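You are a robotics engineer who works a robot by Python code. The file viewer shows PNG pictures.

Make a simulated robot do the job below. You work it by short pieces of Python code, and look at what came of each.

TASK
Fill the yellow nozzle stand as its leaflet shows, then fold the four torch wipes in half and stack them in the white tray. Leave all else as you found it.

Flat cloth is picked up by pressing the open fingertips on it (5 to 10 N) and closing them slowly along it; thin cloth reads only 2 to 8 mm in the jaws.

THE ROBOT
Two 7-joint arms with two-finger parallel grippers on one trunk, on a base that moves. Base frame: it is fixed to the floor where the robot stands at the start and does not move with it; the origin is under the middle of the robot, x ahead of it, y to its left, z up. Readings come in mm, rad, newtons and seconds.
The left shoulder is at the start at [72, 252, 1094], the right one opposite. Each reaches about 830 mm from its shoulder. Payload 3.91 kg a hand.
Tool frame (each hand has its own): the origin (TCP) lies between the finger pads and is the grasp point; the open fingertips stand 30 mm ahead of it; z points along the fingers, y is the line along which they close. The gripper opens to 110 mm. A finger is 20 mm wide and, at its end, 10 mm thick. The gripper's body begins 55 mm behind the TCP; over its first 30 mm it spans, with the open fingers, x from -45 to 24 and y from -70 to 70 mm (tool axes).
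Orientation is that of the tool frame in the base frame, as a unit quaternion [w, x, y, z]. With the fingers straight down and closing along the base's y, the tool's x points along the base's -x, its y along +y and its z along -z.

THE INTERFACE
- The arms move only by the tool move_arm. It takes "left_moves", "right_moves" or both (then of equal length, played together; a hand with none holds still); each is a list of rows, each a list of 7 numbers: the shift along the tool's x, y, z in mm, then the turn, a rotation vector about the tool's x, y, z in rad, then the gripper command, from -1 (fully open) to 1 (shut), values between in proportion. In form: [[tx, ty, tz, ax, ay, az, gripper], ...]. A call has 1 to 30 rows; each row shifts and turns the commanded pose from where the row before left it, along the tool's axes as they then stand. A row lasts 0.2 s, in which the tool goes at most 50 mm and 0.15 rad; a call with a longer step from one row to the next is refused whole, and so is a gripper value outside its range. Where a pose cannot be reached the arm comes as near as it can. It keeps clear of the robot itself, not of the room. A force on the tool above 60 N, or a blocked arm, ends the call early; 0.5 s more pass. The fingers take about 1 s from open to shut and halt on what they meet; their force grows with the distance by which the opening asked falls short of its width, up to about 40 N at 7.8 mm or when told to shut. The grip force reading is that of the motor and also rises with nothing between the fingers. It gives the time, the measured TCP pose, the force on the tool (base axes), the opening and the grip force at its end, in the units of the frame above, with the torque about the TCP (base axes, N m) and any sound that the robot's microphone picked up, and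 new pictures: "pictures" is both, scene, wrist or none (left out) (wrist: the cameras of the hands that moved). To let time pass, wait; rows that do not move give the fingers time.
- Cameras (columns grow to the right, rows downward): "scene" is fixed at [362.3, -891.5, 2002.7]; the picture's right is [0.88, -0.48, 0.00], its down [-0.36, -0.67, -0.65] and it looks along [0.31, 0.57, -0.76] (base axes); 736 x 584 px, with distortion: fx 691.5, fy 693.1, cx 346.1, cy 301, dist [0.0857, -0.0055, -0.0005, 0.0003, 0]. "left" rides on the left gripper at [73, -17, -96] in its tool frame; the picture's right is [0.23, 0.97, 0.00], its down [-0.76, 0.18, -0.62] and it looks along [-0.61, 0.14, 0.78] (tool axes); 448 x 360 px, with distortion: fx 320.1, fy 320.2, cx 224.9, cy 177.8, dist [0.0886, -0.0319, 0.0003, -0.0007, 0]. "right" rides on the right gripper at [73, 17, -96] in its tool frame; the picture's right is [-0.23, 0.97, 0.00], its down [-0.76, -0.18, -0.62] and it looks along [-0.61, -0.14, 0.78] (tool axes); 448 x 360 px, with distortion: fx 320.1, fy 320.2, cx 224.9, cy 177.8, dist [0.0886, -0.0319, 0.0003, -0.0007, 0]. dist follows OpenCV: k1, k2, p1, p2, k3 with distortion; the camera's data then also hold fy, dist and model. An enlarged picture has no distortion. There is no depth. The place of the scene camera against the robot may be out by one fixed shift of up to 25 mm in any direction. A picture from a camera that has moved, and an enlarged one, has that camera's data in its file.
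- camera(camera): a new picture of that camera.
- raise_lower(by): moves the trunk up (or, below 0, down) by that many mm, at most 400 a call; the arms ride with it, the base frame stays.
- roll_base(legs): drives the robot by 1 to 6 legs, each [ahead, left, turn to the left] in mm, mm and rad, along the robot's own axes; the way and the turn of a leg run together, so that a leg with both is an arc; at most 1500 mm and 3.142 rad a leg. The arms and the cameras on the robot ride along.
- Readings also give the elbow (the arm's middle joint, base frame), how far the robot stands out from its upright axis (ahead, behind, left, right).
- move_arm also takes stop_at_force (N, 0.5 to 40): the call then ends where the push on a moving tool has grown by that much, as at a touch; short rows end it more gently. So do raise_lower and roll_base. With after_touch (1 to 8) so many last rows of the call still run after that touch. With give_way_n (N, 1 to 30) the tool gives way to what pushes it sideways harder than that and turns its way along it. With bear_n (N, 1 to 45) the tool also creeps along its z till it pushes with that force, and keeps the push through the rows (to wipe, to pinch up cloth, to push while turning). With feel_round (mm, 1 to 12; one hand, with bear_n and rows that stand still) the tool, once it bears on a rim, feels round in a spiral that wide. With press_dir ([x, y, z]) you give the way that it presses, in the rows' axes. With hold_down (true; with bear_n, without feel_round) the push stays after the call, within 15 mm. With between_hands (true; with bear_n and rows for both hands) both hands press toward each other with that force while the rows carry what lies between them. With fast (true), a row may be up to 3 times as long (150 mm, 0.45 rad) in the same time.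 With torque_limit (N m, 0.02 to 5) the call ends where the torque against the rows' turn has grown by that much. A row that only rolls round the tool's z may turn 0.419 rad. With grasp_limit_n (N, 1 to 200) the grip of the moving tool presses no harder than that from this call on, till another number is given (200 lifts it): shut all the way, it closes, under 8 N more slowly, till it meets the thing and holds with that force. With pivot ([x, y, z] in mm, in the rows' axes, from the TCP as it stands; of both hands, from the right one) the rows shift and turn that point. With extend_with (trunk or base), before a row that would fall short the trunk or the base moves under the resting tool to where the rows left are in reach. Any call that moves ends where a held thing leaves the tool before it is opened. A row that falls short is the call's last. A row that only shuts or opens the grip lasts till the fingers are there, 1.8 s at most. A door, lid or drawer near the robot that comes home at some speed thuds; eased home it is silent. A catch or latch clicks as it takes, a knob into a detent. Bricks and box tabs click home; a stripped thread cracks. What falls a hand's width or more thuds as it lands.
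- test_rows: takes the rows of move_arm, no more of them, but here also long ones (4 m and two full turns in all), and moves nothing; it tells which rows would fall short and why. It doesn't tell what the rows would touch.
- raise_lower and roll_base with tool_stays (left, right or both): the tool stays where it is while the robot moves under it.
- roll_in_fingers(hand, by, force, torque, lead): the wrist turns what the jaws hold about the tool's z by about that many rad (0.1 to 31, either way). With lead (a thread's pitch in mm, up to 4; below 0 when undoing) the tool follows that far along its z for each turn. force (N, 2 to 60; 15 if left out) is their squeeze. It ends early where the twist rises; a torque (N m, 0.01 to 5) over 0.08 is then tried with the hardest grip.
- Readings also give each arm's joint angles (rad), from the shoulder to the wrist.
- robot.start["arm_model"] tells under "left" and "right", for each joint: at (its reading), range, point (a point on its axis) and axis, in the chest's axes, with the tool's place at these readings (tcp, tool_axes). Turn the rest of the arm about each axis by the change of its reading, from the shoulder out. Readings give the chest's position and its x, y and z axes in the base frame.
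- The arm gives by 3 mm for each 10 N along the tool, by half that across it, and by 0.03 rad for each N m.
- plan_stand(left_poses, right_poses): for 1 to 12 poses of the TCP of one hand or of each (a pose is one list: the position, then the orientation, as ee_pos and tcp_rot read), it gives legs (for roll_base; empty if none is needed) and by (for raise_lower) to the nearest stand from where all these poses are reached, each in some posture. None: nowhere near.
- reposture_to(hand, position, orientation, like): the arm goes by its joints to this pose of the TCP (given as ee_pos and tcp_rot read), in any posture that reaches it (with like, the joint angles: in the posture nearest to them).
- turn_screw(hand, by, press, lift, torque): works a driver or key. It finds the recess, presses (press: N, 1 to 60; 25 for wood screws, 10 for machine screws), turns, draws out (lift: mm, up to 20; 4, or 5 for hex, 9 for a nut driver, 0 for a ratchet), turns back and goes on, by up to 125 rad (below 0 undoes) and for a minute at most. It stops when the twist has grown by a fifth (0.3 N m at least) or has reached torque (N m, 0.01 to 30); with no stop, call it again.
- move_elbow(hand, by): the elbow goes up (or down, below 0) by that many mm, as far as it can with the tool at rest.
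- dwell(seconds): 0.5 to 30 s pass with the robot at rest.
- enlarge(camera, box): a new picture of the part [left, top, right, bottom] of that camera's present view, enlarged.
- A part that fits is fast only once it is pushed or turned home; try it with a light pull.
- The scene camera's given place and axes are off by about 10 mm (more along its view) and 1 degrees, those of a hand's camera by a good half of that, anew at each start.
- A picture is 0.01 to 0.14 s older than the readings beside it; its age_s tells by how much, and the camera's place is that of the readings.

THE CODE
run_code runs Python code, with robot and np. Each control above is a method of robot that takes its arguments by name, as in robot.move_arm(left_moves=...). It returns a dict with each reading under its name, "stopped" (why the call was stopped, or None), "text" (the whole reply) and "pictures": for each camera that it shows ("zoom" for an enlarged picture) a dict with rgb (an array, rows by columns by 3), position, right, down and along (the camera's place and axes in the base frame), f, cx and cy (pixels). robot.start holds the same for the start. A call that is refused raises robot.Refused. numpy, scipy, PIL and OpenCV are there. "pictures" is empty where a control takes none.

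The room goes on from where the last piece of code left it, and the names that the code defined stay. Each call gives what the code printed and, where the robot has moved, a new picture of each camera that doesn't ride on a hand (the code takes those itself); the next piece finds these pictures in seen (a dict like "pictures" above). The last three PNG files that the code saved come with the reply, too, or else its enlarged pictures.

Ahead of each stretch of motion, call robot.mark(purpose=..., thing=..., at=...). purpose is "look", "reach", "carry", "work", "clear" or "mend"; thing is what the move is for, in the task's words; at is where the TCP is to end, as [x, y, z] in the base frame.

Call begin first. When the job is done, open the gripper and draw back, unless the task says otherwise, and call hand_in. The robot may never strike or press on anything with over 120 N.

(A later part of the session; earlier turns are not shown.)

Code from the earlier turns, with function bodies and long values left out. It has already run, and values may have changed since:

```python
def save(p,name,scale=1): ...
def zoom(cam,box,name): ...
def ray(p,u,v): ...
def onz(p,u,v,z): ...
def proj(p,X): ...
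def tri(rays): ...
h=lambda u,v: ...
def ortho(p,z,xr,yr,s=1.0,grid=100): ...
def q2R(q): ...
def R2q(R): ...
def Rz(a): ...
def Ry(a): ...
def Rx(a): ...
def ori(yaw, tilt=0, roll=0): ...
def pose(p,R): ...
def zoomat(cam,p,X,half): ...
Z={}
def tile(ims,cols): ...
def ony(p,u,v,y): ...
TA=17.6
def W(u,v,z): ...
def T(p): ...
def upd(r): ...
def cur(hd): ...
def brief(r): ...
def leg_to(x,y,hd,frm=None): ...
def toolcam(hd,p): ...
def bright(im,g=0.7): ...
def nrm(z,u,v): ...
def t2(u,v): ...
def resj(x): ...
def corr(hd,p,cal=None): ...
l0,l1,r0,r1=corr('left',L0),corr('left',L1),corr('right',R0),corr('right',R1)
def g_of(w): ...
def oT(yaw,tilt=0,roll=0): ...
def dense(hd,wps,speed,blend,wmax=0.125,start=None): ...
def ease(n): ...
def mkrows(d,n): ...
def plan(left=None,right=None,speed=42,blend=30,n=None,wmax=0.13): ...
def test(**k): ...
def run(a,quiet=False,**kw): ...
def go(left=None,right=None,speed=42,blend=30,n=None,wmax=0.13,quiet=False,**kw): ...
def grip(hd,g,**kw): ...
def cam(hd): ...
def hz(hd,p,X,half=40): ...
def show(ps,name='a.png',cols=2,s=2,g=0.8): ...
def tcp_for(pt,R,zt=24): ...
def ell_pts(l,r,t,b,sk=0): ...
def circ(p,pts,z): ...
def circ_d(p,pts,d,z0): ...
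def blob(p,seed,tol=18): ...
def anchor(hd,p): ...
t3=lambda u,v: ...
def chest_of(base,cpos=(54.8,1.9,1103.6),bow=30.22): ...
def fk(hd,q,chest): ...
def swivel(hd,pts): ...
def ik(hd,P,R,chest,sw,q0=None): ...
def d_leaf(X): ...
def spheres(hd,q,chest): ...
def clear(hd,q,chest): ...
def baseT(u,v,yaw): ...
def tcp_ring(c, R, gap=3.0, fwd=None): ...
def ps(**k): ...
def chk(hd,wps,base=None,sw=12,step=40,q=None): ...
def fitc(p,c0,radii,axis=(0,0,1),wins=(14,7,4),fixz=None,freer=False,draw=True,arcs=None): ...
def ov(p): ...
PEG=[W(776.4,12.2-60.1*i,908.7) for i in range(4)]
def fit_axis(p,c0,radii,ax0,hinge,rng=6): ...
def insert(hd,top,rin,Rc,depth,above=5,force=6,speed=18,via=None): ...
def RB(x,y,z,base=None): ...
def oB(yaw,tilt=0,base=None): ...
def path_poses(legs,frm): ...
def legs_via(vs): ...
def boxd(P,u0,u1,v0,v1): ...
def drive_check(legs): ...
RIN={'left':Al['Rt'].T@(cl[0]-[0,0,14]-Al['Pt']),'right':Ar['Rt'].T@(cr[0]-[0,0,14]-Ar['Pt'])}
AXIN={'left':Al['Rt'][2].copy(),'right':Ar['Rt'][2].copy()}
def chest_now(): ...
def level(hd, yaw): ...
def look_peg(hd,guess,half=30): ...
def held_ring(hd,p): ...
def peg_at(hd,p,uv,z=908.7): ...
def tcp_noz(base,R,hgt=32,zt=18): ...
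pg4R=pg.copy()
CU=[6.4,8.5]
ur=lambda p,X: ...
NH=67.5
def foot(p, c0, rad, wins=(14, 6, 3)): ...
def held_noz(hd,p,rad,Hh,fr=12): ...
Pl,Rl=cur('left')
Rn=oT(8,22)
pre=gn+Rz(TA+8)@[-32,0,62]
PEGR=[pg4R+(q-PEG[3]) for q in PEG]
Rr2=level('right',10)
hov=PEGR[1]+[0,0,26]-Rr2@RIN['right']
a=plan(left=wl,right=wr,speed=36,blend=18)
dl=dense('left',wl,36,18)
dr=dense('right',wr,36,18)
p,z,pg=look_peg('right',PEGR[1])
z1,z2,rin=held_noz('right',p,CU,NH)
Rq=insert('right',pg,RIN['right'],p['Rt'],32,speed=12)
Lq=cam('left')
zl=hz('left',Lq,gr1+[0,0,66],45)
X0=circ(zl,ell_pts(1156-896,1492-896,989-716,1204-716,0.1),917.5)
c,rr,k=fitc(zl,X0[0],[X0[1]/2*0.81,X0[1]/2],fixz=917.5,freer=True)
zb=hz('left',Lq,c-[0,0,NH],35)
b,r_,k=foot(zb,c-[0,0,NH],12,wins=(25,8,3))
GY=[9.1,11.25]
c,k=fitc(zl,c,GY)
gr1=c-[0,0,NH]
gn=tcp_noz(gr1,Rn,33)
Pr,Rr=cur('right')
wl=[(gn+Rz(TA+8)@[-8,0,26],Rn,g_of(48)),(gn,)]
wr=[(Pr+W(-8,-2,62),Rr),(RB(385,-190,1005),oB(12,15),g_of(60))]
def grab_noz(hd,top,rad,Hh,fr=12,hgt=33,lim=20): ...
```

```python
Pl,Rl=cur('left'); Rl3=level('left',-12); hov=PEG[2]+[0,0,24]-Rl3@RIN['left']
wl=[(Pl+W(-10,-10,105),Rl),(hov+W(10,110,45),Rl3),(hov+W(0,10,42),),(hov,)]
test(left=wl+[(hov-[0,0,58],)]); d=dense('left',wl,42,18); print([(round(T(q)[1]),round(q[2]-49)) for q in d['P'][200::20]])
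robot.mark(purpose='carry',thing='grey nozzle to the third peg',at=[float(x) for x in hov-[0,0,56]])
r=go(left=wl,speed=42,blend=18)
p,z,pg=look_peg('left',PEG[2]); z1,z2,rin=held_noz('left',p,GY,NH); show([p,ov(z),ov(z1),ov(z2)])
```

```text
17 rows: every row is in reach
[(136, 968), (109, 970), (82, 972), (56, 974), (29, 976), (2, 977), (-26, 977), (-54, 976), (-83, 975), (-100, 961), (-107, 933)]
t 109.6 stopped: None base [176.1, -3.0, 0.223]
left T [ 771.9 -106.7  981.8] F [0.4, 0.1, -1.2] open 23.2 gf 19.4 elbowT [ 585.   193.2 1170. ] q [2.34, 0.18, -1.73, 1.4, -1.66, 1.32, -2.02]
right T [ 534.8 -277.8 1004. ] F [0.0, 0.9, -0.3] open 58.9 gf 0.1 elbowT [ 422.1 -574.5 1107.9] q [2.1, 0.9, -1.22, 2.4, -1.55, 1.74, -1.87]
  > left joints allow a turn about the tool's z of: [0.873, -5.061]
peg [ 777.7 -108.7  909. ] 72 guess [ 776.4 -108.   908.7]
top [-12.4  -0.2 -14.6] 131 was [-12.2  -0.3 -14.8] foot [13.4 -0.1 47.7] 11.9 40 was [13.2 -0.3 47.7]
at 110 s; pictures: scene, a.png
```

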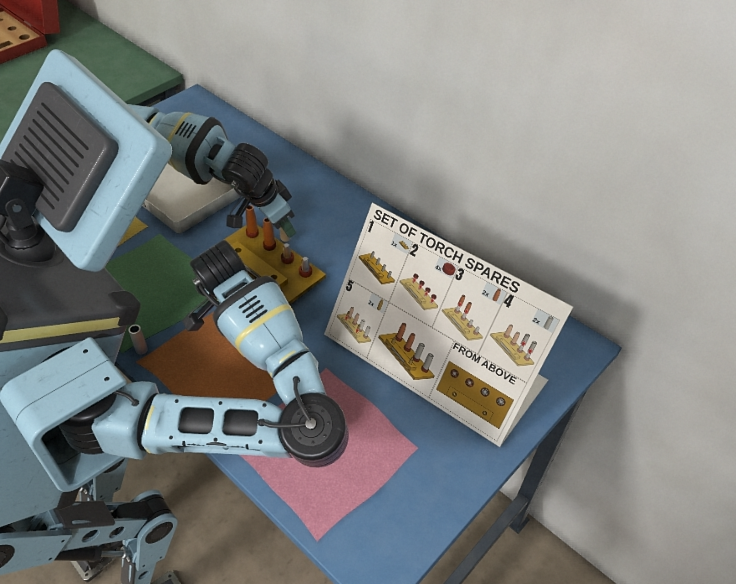

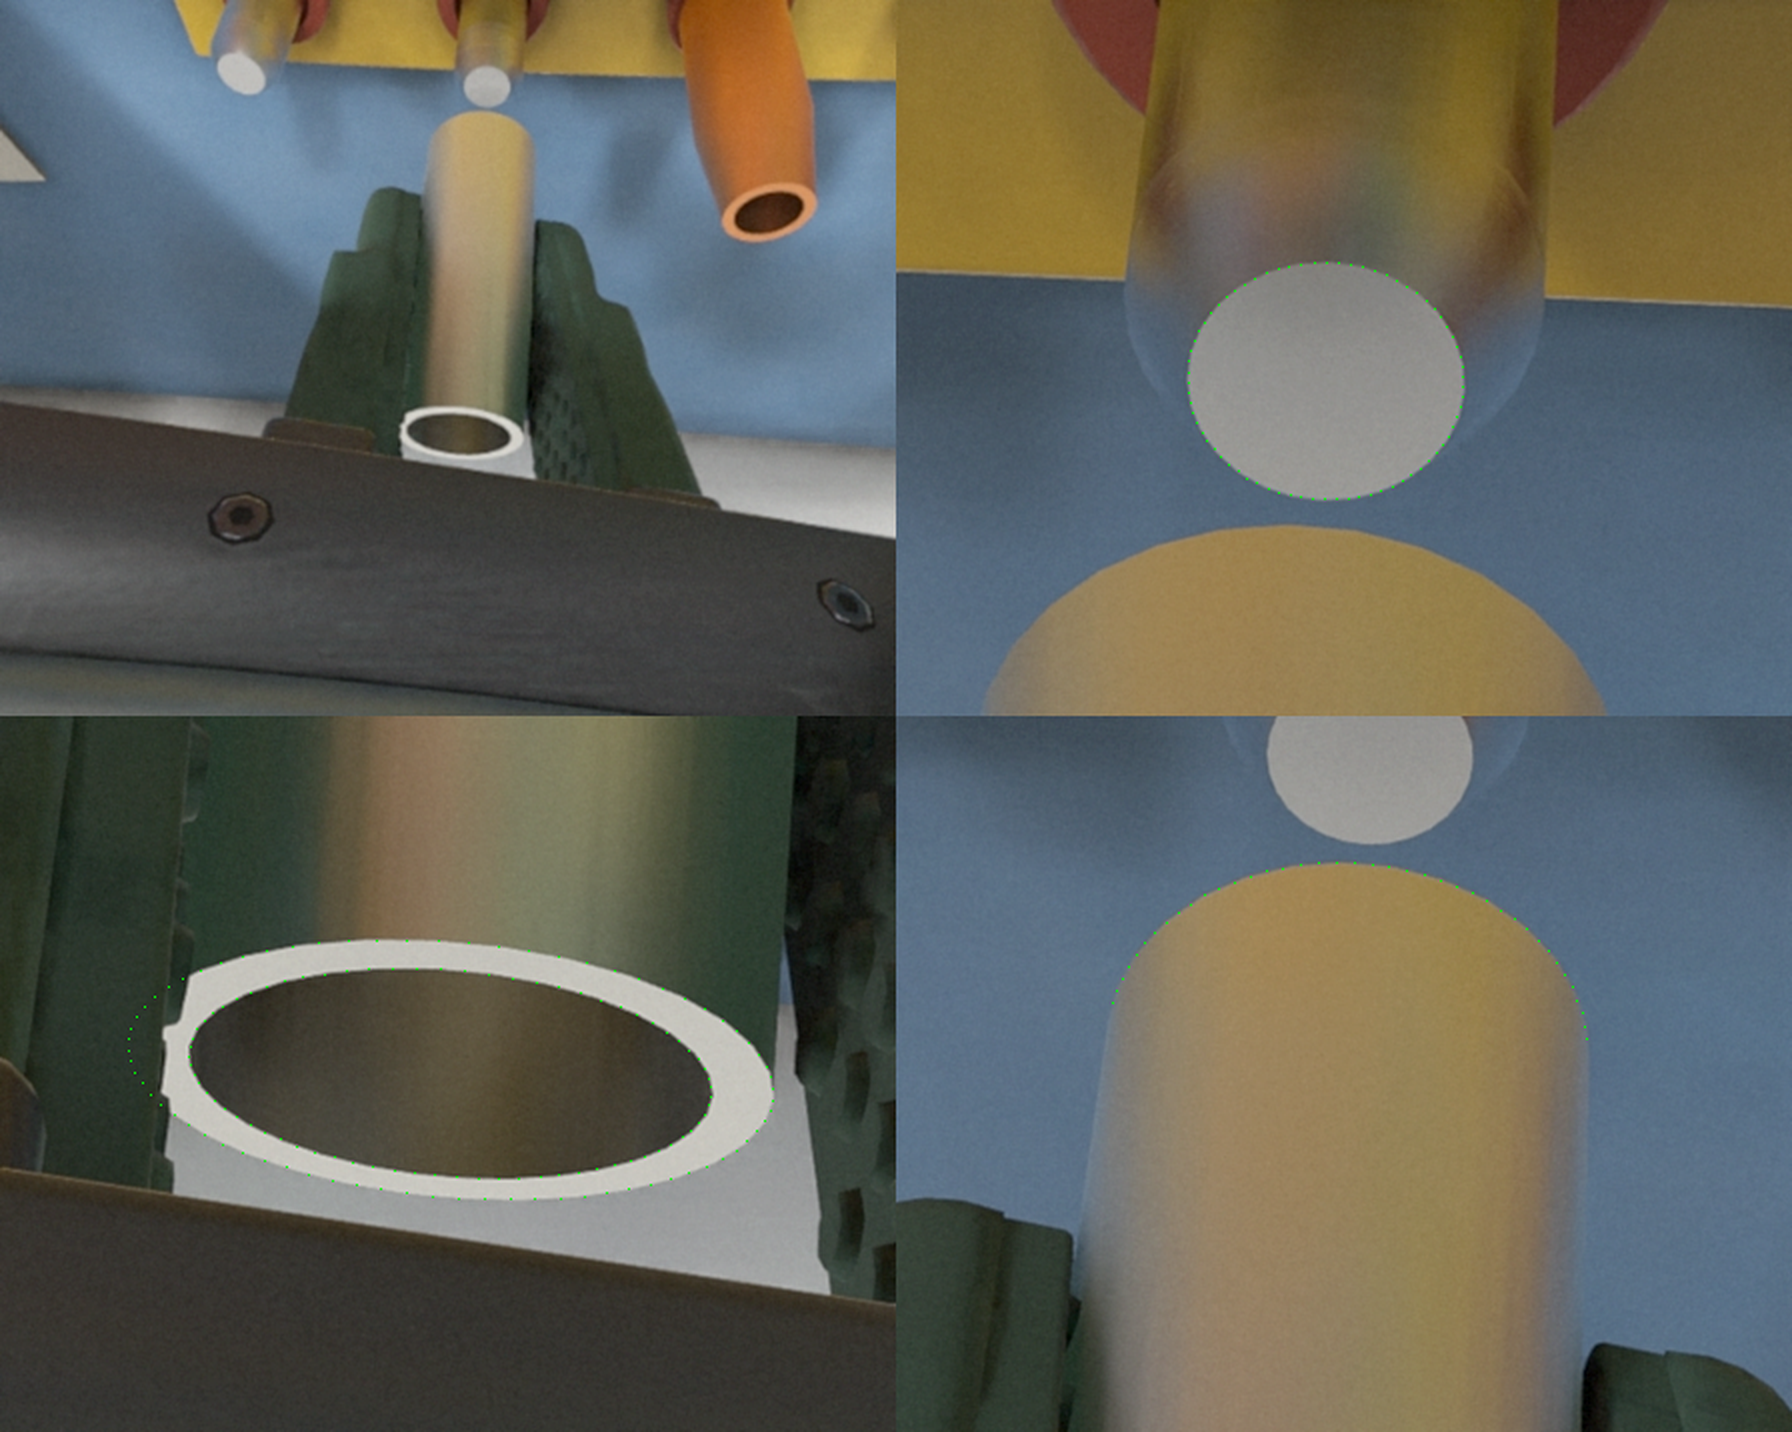

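```python
anchor('left',p); RIN['left']=rin
Lq=insert('left',pg,rin,p['Rt'],32,speed=12)
show([Lq,hz('left',Lq,Lq['Pt']+Lq['Rt']@rin,50)])
```

```text
off at mouth [-0.   0.5  4.4]
t 113.1 stopped: stopped in row 8 (left hand): the force on the tool changed by as much as was asked; the commanded pose now lies on the row's line, as far along as the tool got base [176.1, -3.0, 0.223]
left T [ 771.4 -106.6  927. ] F [0.3, -0.1, 0.2] open 23.2 gf 19.4 elbowT [ 590.3  193.6 1143. ] q [2.26, 0.18, -1.77, 1.42, -1.74, 1.25, -1.97]
right T [ 534.8 -277.7 1004.1] F [0.0, 0.8, -0.3] open 58.9 gf 0.1 elbowT [ 422.1 -574.5 1107.9] q [2.1, 0.9, -1.22, 2.4, -1.55, 1.74, -1.87]
  > left joints allow a turn about the tool's z of: [1.047, -5.411]
  > stopped in row 8 (left hand): the force on the tool changed by as much as was asked; the commanded pose now lies on the row's line, as far along as the tool got
ended at [ -0.5   0.4 -31.7] wanted -32
at 113 s; pictures: scene, a.png
```

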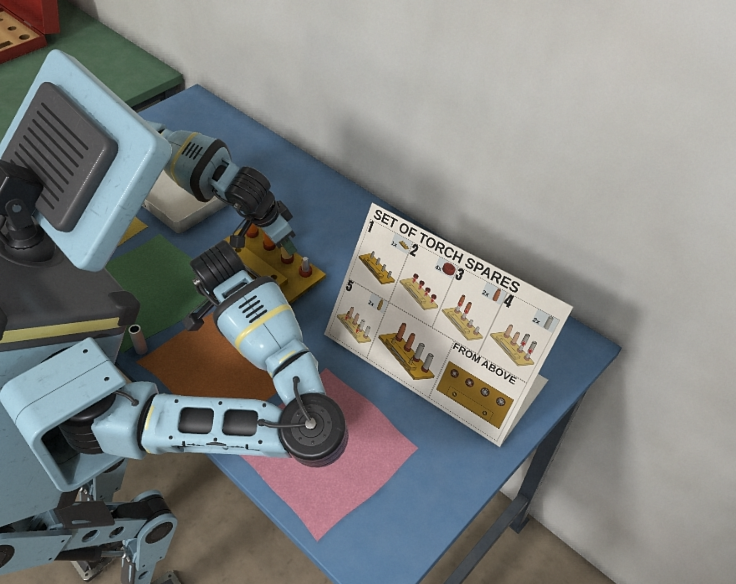

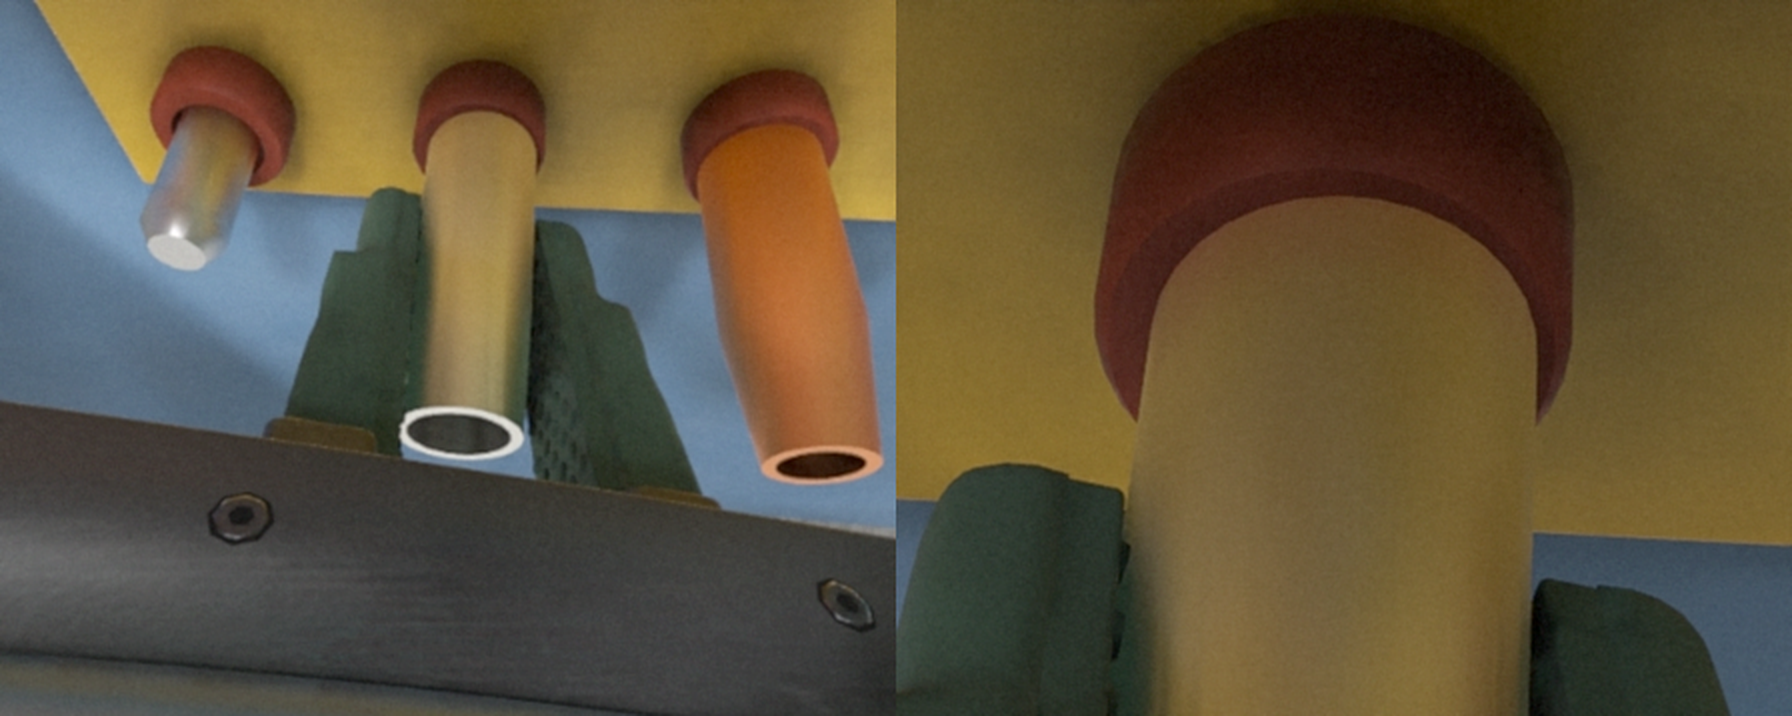

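```python
Pl,Rl=cur('left'); wl=[(Pl+W(-14,3,66),Rl),(RB(400,200,1010),oB(-8,0),g_of(70))]
robot.mark(purpose='clear',thing='grey nozzle on the third peg',at=[float(x) for x in wl[-1][0]])
grip('left',g_of(40),quiet=True); r=go(left=wl,blend=14,quiet=True)
gr2=W(408,-64,853); Rm=oT(28,18); gm=tcp_noz(gr2,Rm,33); prem=gm+Rz(TA+28)@[-16,0,64]
lg=legs_via([(-10,-90,15)]); print(drive_check(lg))
robot.mark(purpose='reach',thing='grey nozzle at the front edge',at=[float(x) for x in gm])
r=upd(robot.roll_base(legs=lg)); brief(r)
test(right=[(prem,Rm),(gm,)])
r=go(right=[(prem,Rm,g_of(56))],speed=36)
Rq=cam('right'); zr=hz('right',Rq,gr2+[0,0,NH],50); show([Rq,zr])
```

```text
{'table': 77, 'leg': 438, 'cab': 803, 'leaf': 193, 'wall': 461}
t 118.0 stopped: None base [15.7, -89.6, 0.569]
left T [ 324.1  206.8 1010.5] F [0.1, -0.2, 0.0] open 68.4 gf 0.1 elbowT [ 146.1  457.  1180. ] q [2.48, 0.87, -1.65, 2.18, -1.25, 1.61, -1.97]
right T [ 410.6 -173.1 1004.6] F [-0.3, 0.8, -0.1] open 58.9 gf 0.0 elbowT [ 406.7 -491.  1107. ] q [2.11, 0.9, -1.21, 2.4, -1.55, 1.74, -1.87]
6 rows: every row is in reach
t 119.4 stopped: None base [15.3, -89.9, 0.569]
left T [ 324.3  206.7 1010.2] F [0.2, 0.0, -0.1] open 68.4 gf 0.0 elbowT [ 146.1  457.  1180. ] q [2.48, 0.87, -1.65, 2.18, -1.25, 1.61, -1.97]
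right T [388.8 -73.9 966.5] F [-0.3, 0.9, -0.5] open 55.9 gf 0.0 elbowT [ 449.5 -382.6 1089. ] q [2.06, 0.56, -1.33, 2.33, -1.76, 1.74, -1.64]
  > right joints allow a turn about the tool's z of: [4.712, -1.396]
at 119 s; pictures: scene, a.png
```

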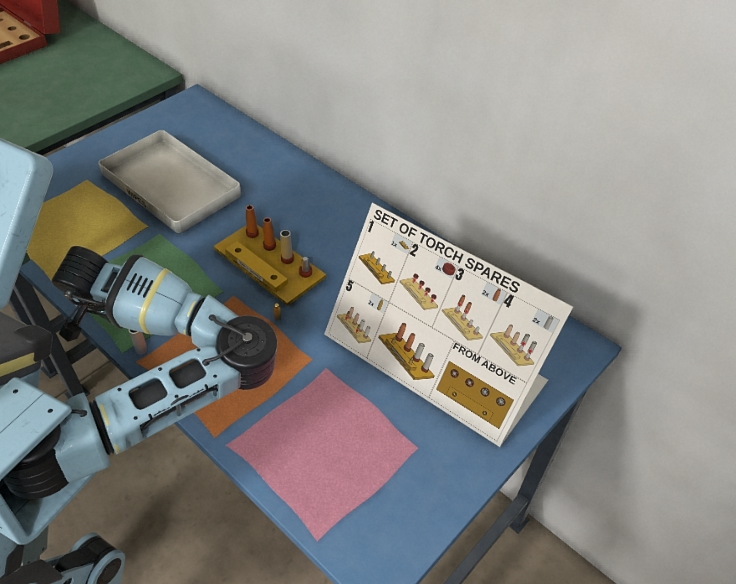

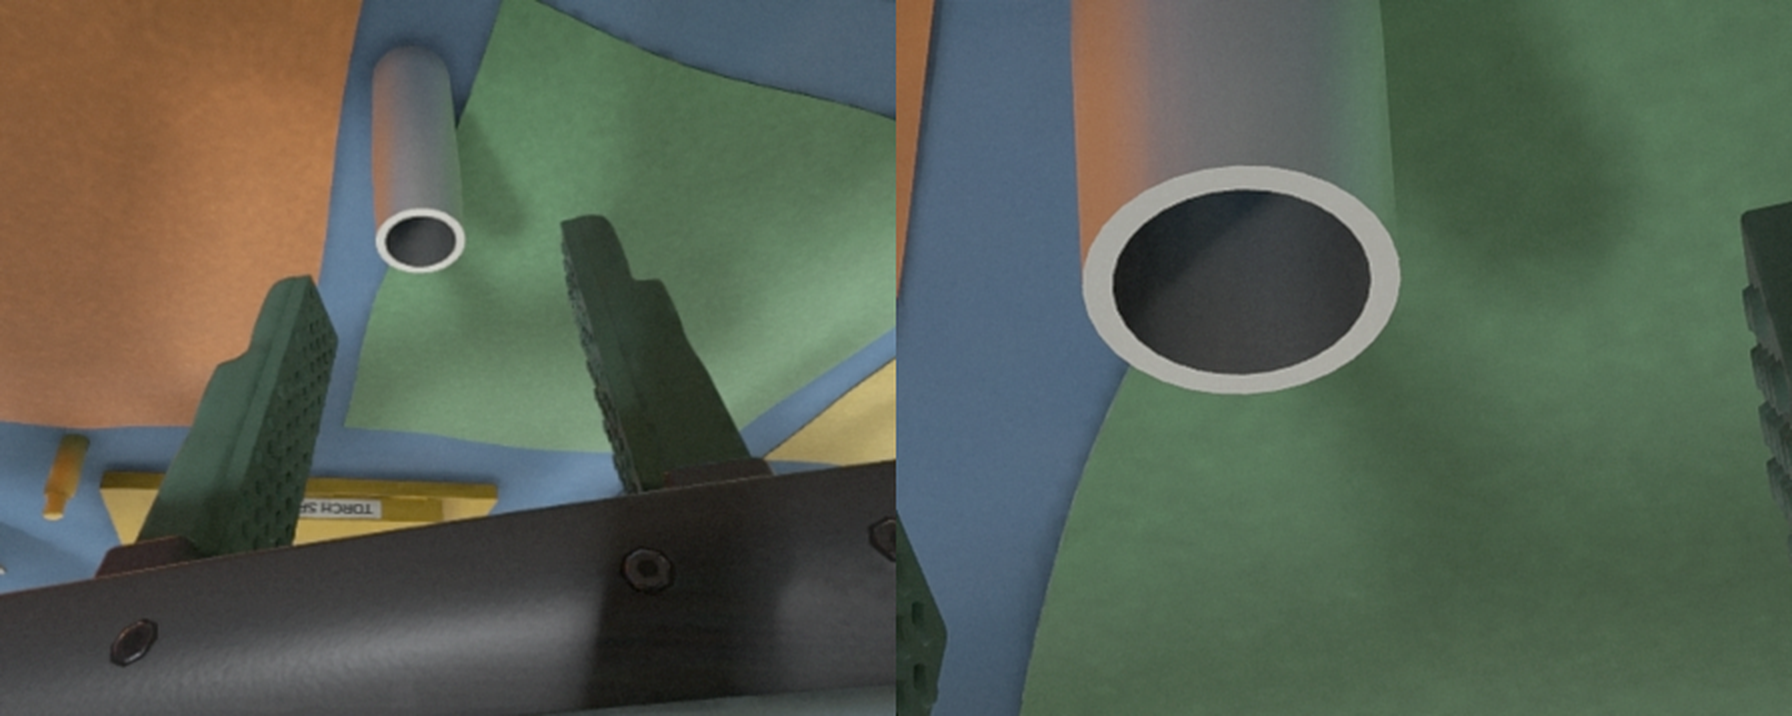

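```python
c,k=fitc(zr,circ_d(zr,ell_pts(1083-896,1400-896,166,394,-0.05),22.5,920),GY); print(T(c),k); anchor('right',zr)
tip1ray=ray(Rq,*h(52,515))
gr2=c-[0,0,NH]; Rm=oT(28,20); gm=tcp_noz(gr2,Rm,33)
r=go(right=[(gm+Rz(TA+28)@[-4,0,28],Rm,g_of(46)),(gm,)],speed=24,blend=10)
ok=grab_noz('right',c,GY,NH)
```

```text
[402.9 -72.9 919.9] 144
t 120.7 stopped: None base [15.4, -89.9, 0.569]
left T [ 324.2  206.8 1010.2] F [0.3, -0.1, -0.2] open 68.4 gf 0.1 elbowT [ 146.1  457.3 1179.1] q [2.48, 0.87, -1.65, 2.18, -1.25, 1.61, -1.97]
right T [397.4 -75.6 902. ] F [-0.4, 1.4, -0.3] open 46.0 gf 0.0 elbowT [ 443.9 -396.9 1053. ] q [1.95, 0.6, -1.47, 2.36, -2.0, 1.64, -1.66]
  > right joints allow a turn about the tool's z of: [4.887, -1.396]
before grip [ 0.8  0.5 17.3] 110
opening 23.6 19.1 [-0.5, 1.5, -0.3]
right [402.4 -73.7 919.9] 110 [403.1 -73.3 852.4] 11.86 40
[11.9 -0.1 48.3]
at 122 s; pictures: scene, a.png
```

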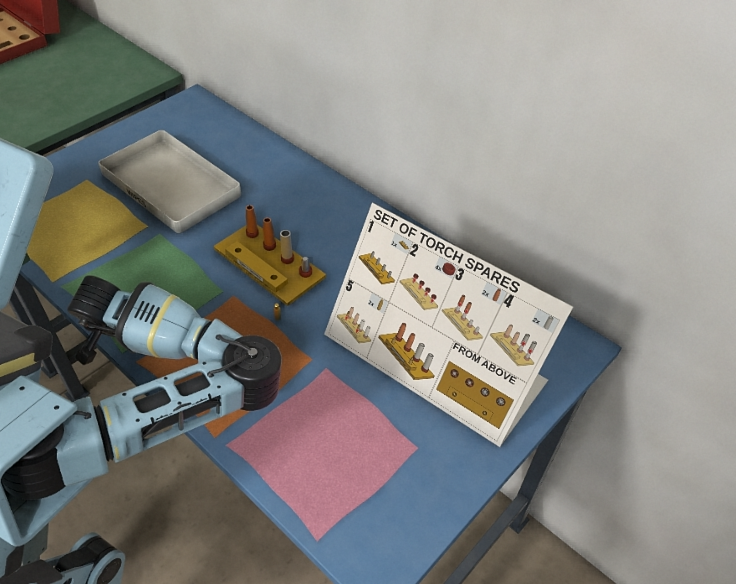

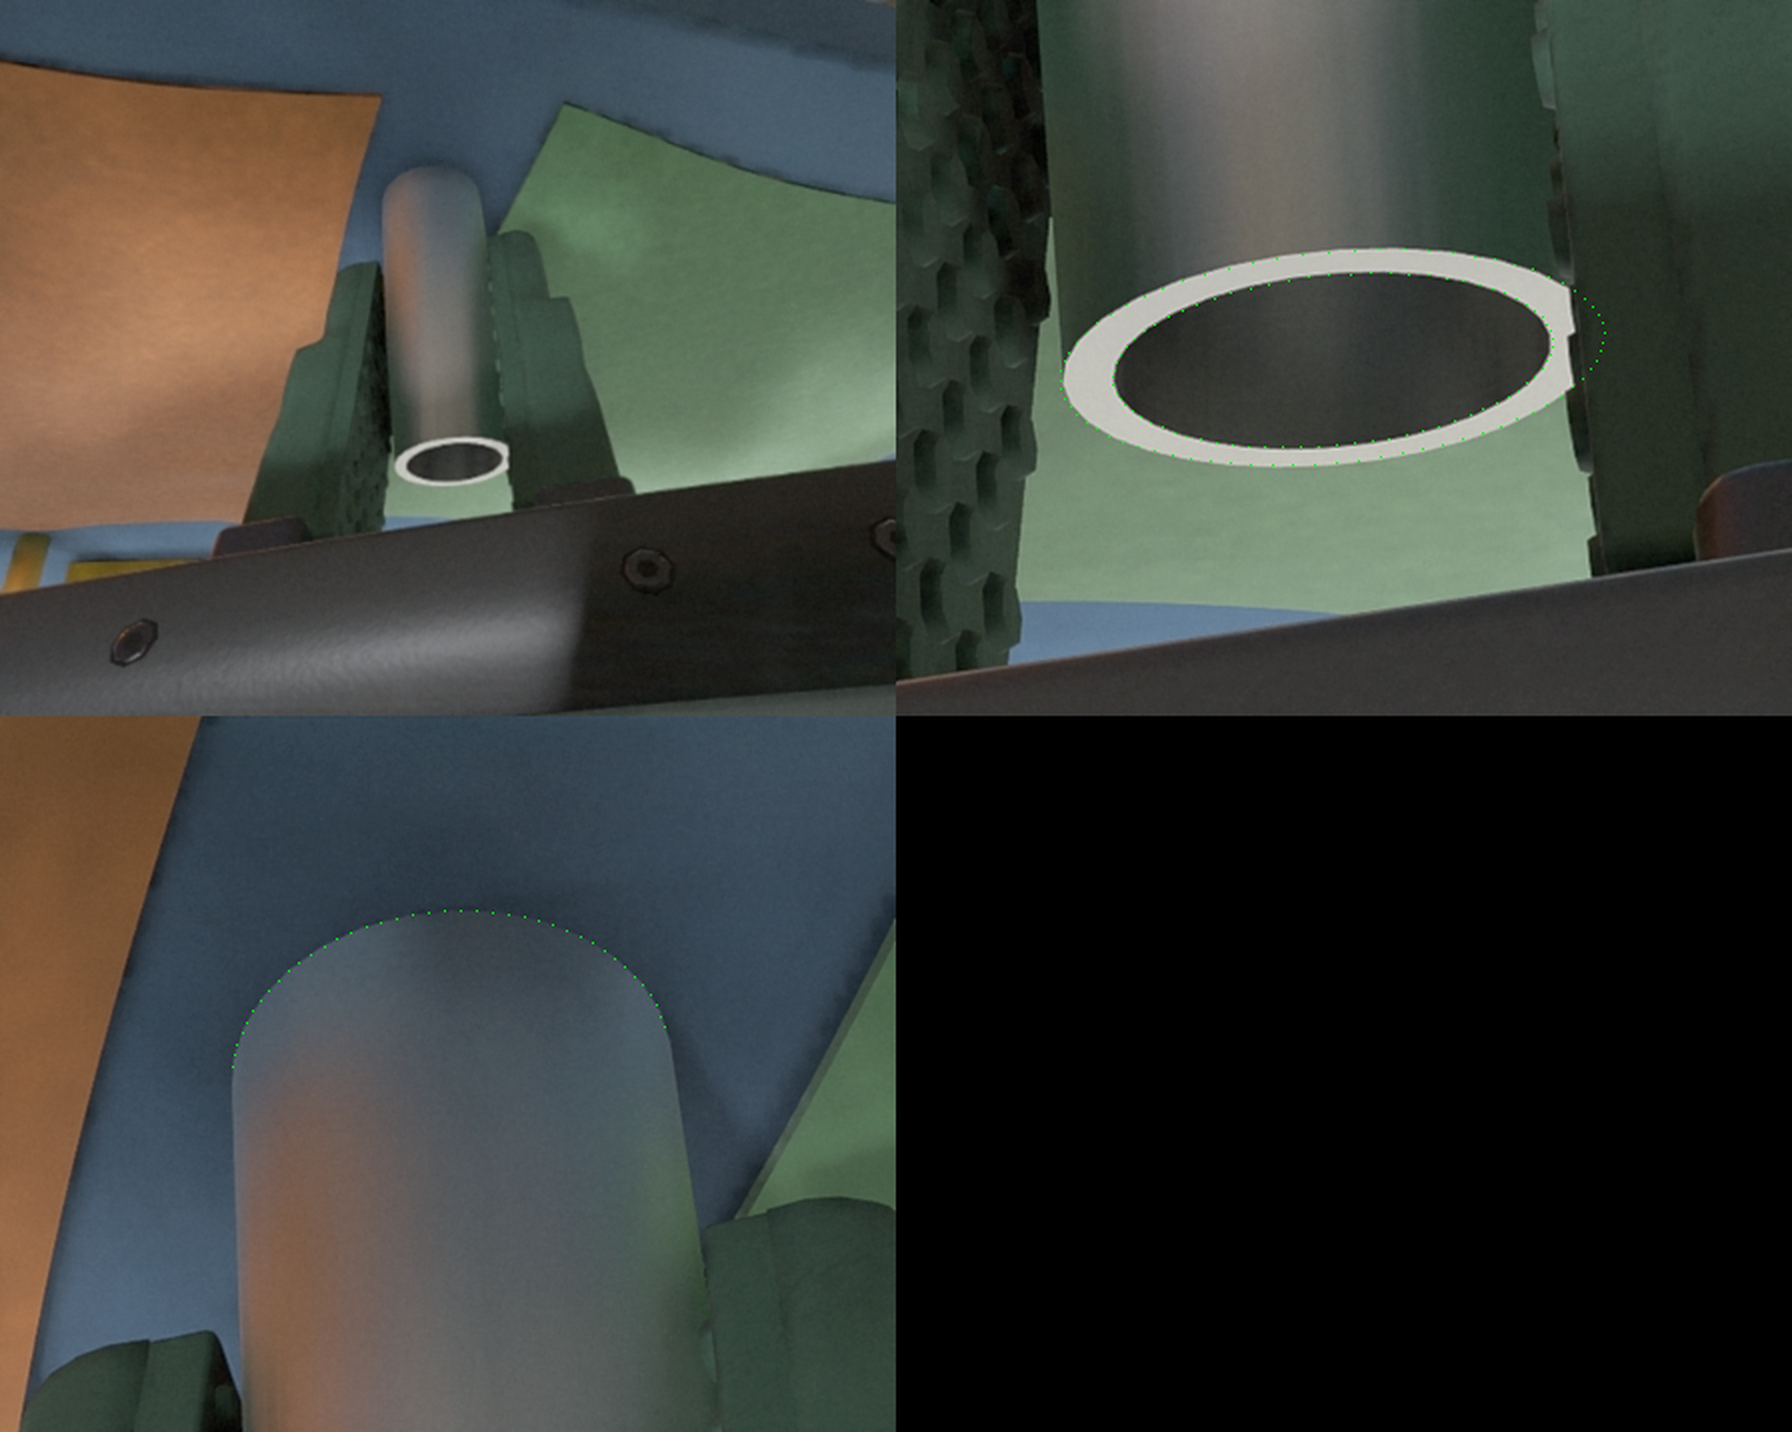

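```python
Pr,Rr=cur('right'); Rr4=level('right',8); gp=pg4R+W(-2,-3,-1); hov=gp+[0,0,24]-Rr4@RIN['right']
wr=[(Pr+W(20,-5,85),Rr),(hov+W(-90,0,18),Rr4),(hov+W(-10,0,12),),(hov,)]
test(right=wr+[(hov-[0,0,58],)]); chk('right',wr+[(hov-[0,0,58],)],None,sw=-8,step=100)
robot.mark(purpose='carry',thing='grey nozzle to the fourth peg',at=[float(x) for x in hov-[0,0,56]])
r=go(right=wr,speed=42,blend=22)
p,z,pg=look_peg('right',gp); z1,z2,rin=held_noz('right',p,GY,NH); show([p,ov(z),ov(z1),ov(z2)])
```

```text
15 rows: every row is in reach
[398.1 -76.2 901.9] 0 (257, 581, 57) [1.92, 0.6, -1.45, 2.36, -2.01, 1.66, -1.67]
[458.7 -94.  989.6] 0 (290, 585, 144) [2.09, 0.67, -1.31, 2.2, -1.77, 1.7, -1.84]
[ 582.6 -133.2  998. ] 0 (213, 482, 153) [2.12, 0.73, -1.35, 1.83, -1.8, 1.62, -2.08]
[ 707.6 -165.2 1003.1] 0 (111, 358, 158) [2.16, 0.61, -1.4, 1.3, -1.83, 1.54, -2.35]
[ 774.  -165.3  928.9] 0 (51, 291, 84) [2.06, 0.45, -1.42, 0.89, -1.87, 1.35, -2.57]
t 125.1 stopped: None base [15.4, -89.9, 0.569]
left T [ 324.4  206.7 1010.2] F [0.3, -0.1, -0.2] open 68.4 gf 0.1 elbowT [ 146.   457.2 1179.9] q [2.48, 0.87, -1.65, 2.18, -1.25, 1.61, -1.97]
right T [ 773.1 -165.7  988.8] F [-0.3, 1.1, -1.5] open 23.6 gf 18.9 elbowT [ 455.1 -341.7 1111.2] q [2.13, 0.43, -1.35, 0.87, -1.89, 1.47, -2.6]
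  > right joints allow a turn about the tool's z of: [5.76, -0.349]
peg [ 781.6 -160.6  914.6] 72 guess [ 779.4 -164.4  913.4]
top [-10.7   0.3 -15.4] 103 was [-11.3   0.1 -15.1] foot [11.7  0.2 48.3] 11.8 40 was [11.9 -0.1 48.3]
at 125 s; pictures: scene, a.png
```

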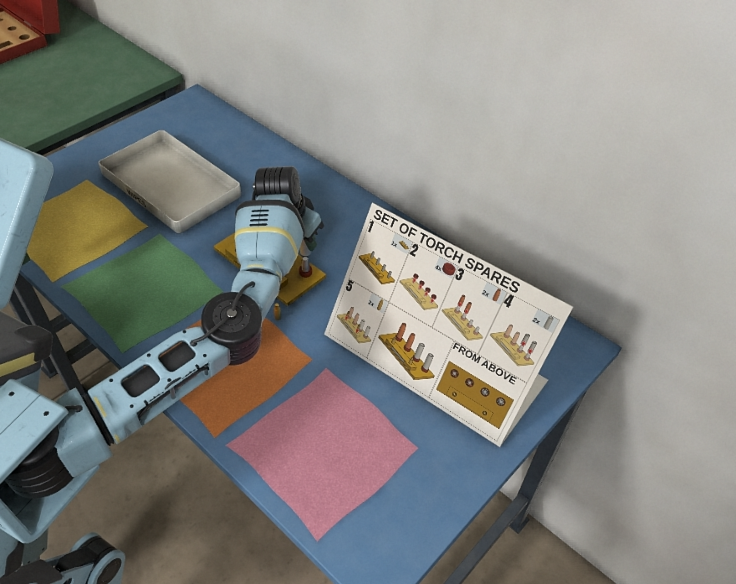

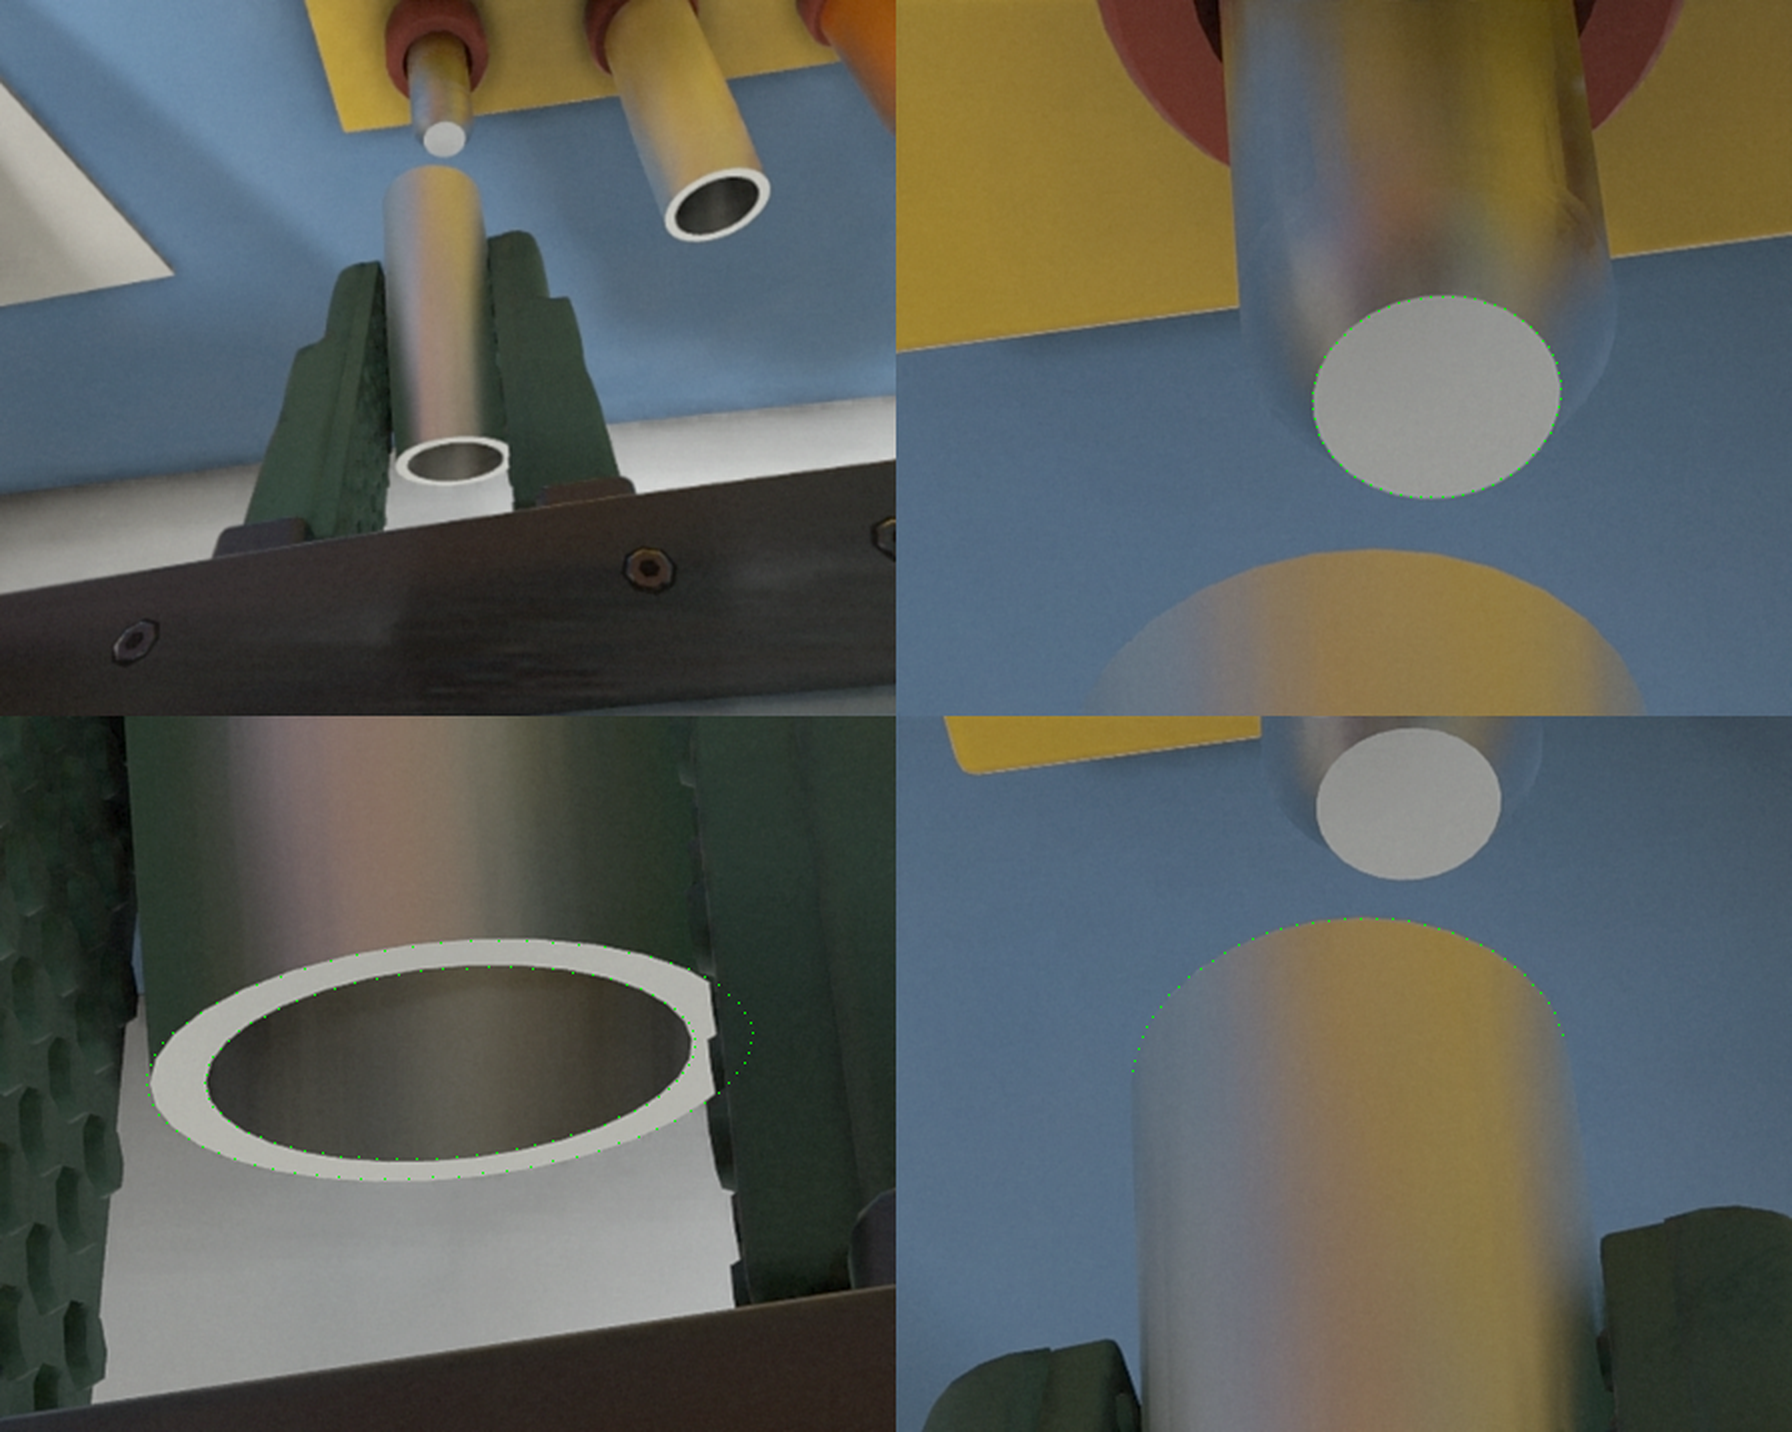

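```python
anchor('right',p); RIN['right']=rin; pg4R2=pg.copy()
Rq=insert('right',pg,rin,p['Rt'],32,speed=12)
show([Rq,hz('right',Rq,Rq['Pt']+Rq['Rt']@rin,50)])
print(T(tri([tip1ray,ray(Z['tip'],369,248)])[0]),T(onz(r1,*h(1526-896,447),902)))
```

```text
off at mouth [-0.1  0.5  4.7]
t 128.9 stopped: stopped in row 8 (right hand): the force on the tool changed by as much as was asked; the commanded pose now lies on the row's line, as far along as the tool got base [15.3, -89.9, 0.571]
left T [ 324.1  206.9 1010.2] F [0.1, -0.1, -0.3] open 68.4 gf 0.1 elbowT [ 146.2  457.2 1178.9] q [2.48, 0.87, -1.65, 2.18, -1.25, 1.61, -1.97]
right T [ 775.2 -161.1  932.3] F [-0.7, 1.0, -0.1] open 23.2 gf 19.0 elbowT [ 455.6 -342.7 1083. ] q [2.04, 0.43, -1.37, 0.88, -1.91, 1.37, -2.57]
  > right joints allow a turn about the tool's z of: [5.76, -0.349]
  > stopped in row 8 (right hand): the force on the tool changed by as much as was asked; the commanded pose now lies on the row's line, as far along as the tool got
ended at [ -0.2   0.2 -31.8] wanted -32
[ 651.5 -206.1  897.9] [ 651.8 -207.6  902. ]
at 129 s; pictures: scene, a.png
```

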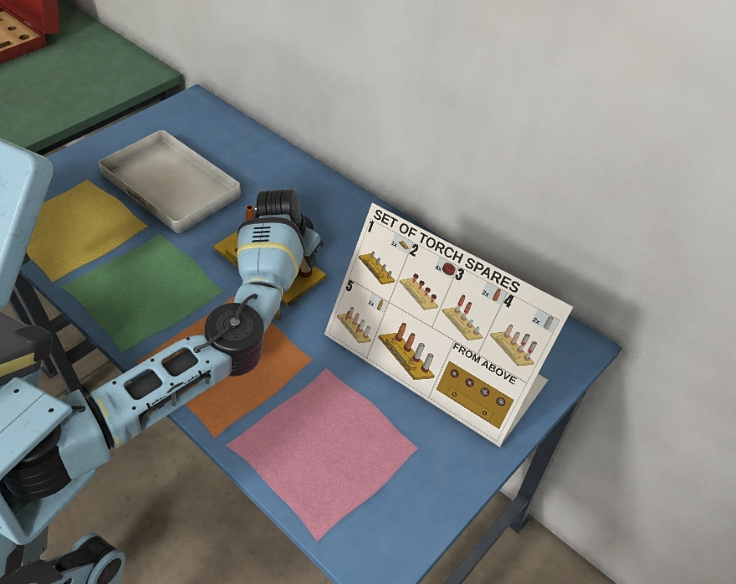

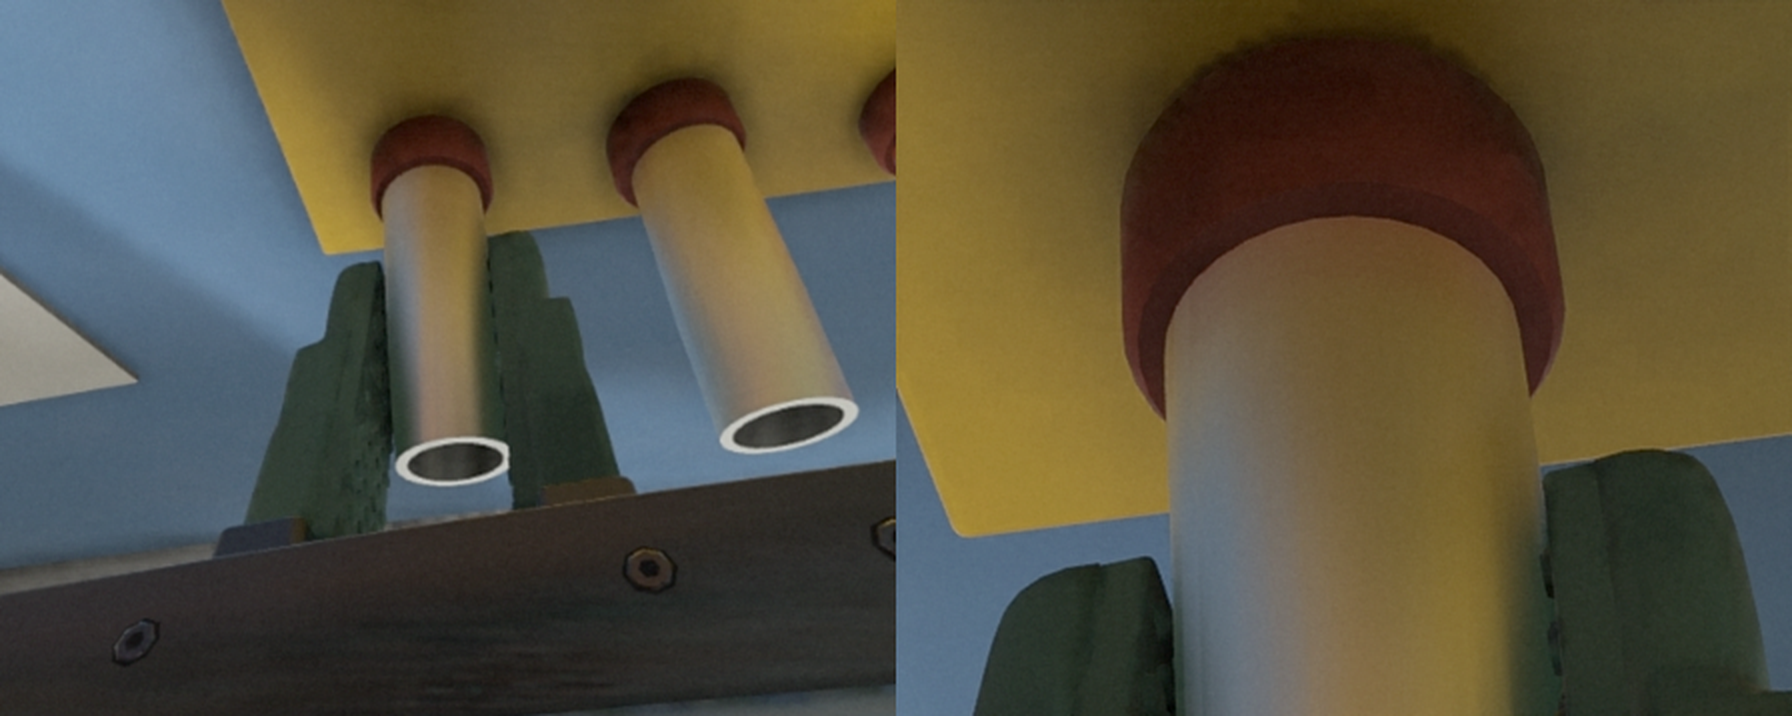

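```python
Pr,Rr=cur('right'); tip1=W(654,-203,854); Rt_=oT(12,20)
def tcp_tip(base,R,low=22,fwd=4.5): return tcp_ring(np.asarray(base,float),R,gap=low,fwd=fwd)
gt=tcp_tip(tip1,Rt_); pre=gt+Rz(TA+12)@[-16,0,46]
wr=[(Pr+W(-24,-3,56),Rr),(pre+W(30,5,28),Rt_),(pre,)]; test(right=wr+[(gt,)])
robot.mark(purpose='clear',thing='grey nozzle on the fourth peg',at=[float(x) for x in wr[0][0]])
grip('right',g_of(40),quiet=True)
robot.mark(purpose='reach',thing='brass tip by the stand',at=[float(x) for x in gt])
r=go(right=wr,speed=36,blend=14)
Rq=cam('right'); zr=hz('right',Rq,tip1+[0,0,45],30); zb=hz('right',Rq,tip1+[0,0,5],30); zh=hz('right',Rq,W(714,-132,884),30); show([Rq,zr,zb,zh])
```

```text
8 rows: every row is in reach
t 131.5 stopped: None base [15.3, -89.9, 0.569]
left T [ 324.2  206.8 1010.2] F [0.2, -0.1, -0.3] open 68.4 gf 0.0 elbowT [ 145.1  457.5 1179. ] q [2.48, 0.87, -1.65, 2.18, -1.25, 1.61, -1.97]
right T [ 633.1 -208.1  952.8] F [0.0, 1.0, -0.6] open 40.3 gf 0.0 elbowT [ 411.7 -481.1 1080. ] q [2.01, 0.87, -1.34, 1.74, -1.87, 1.53, -2.25]
  > right joints allow a turn about the tool's z of: [5.411, -0.698]
at 131 s; pictures: scene, a.png
```

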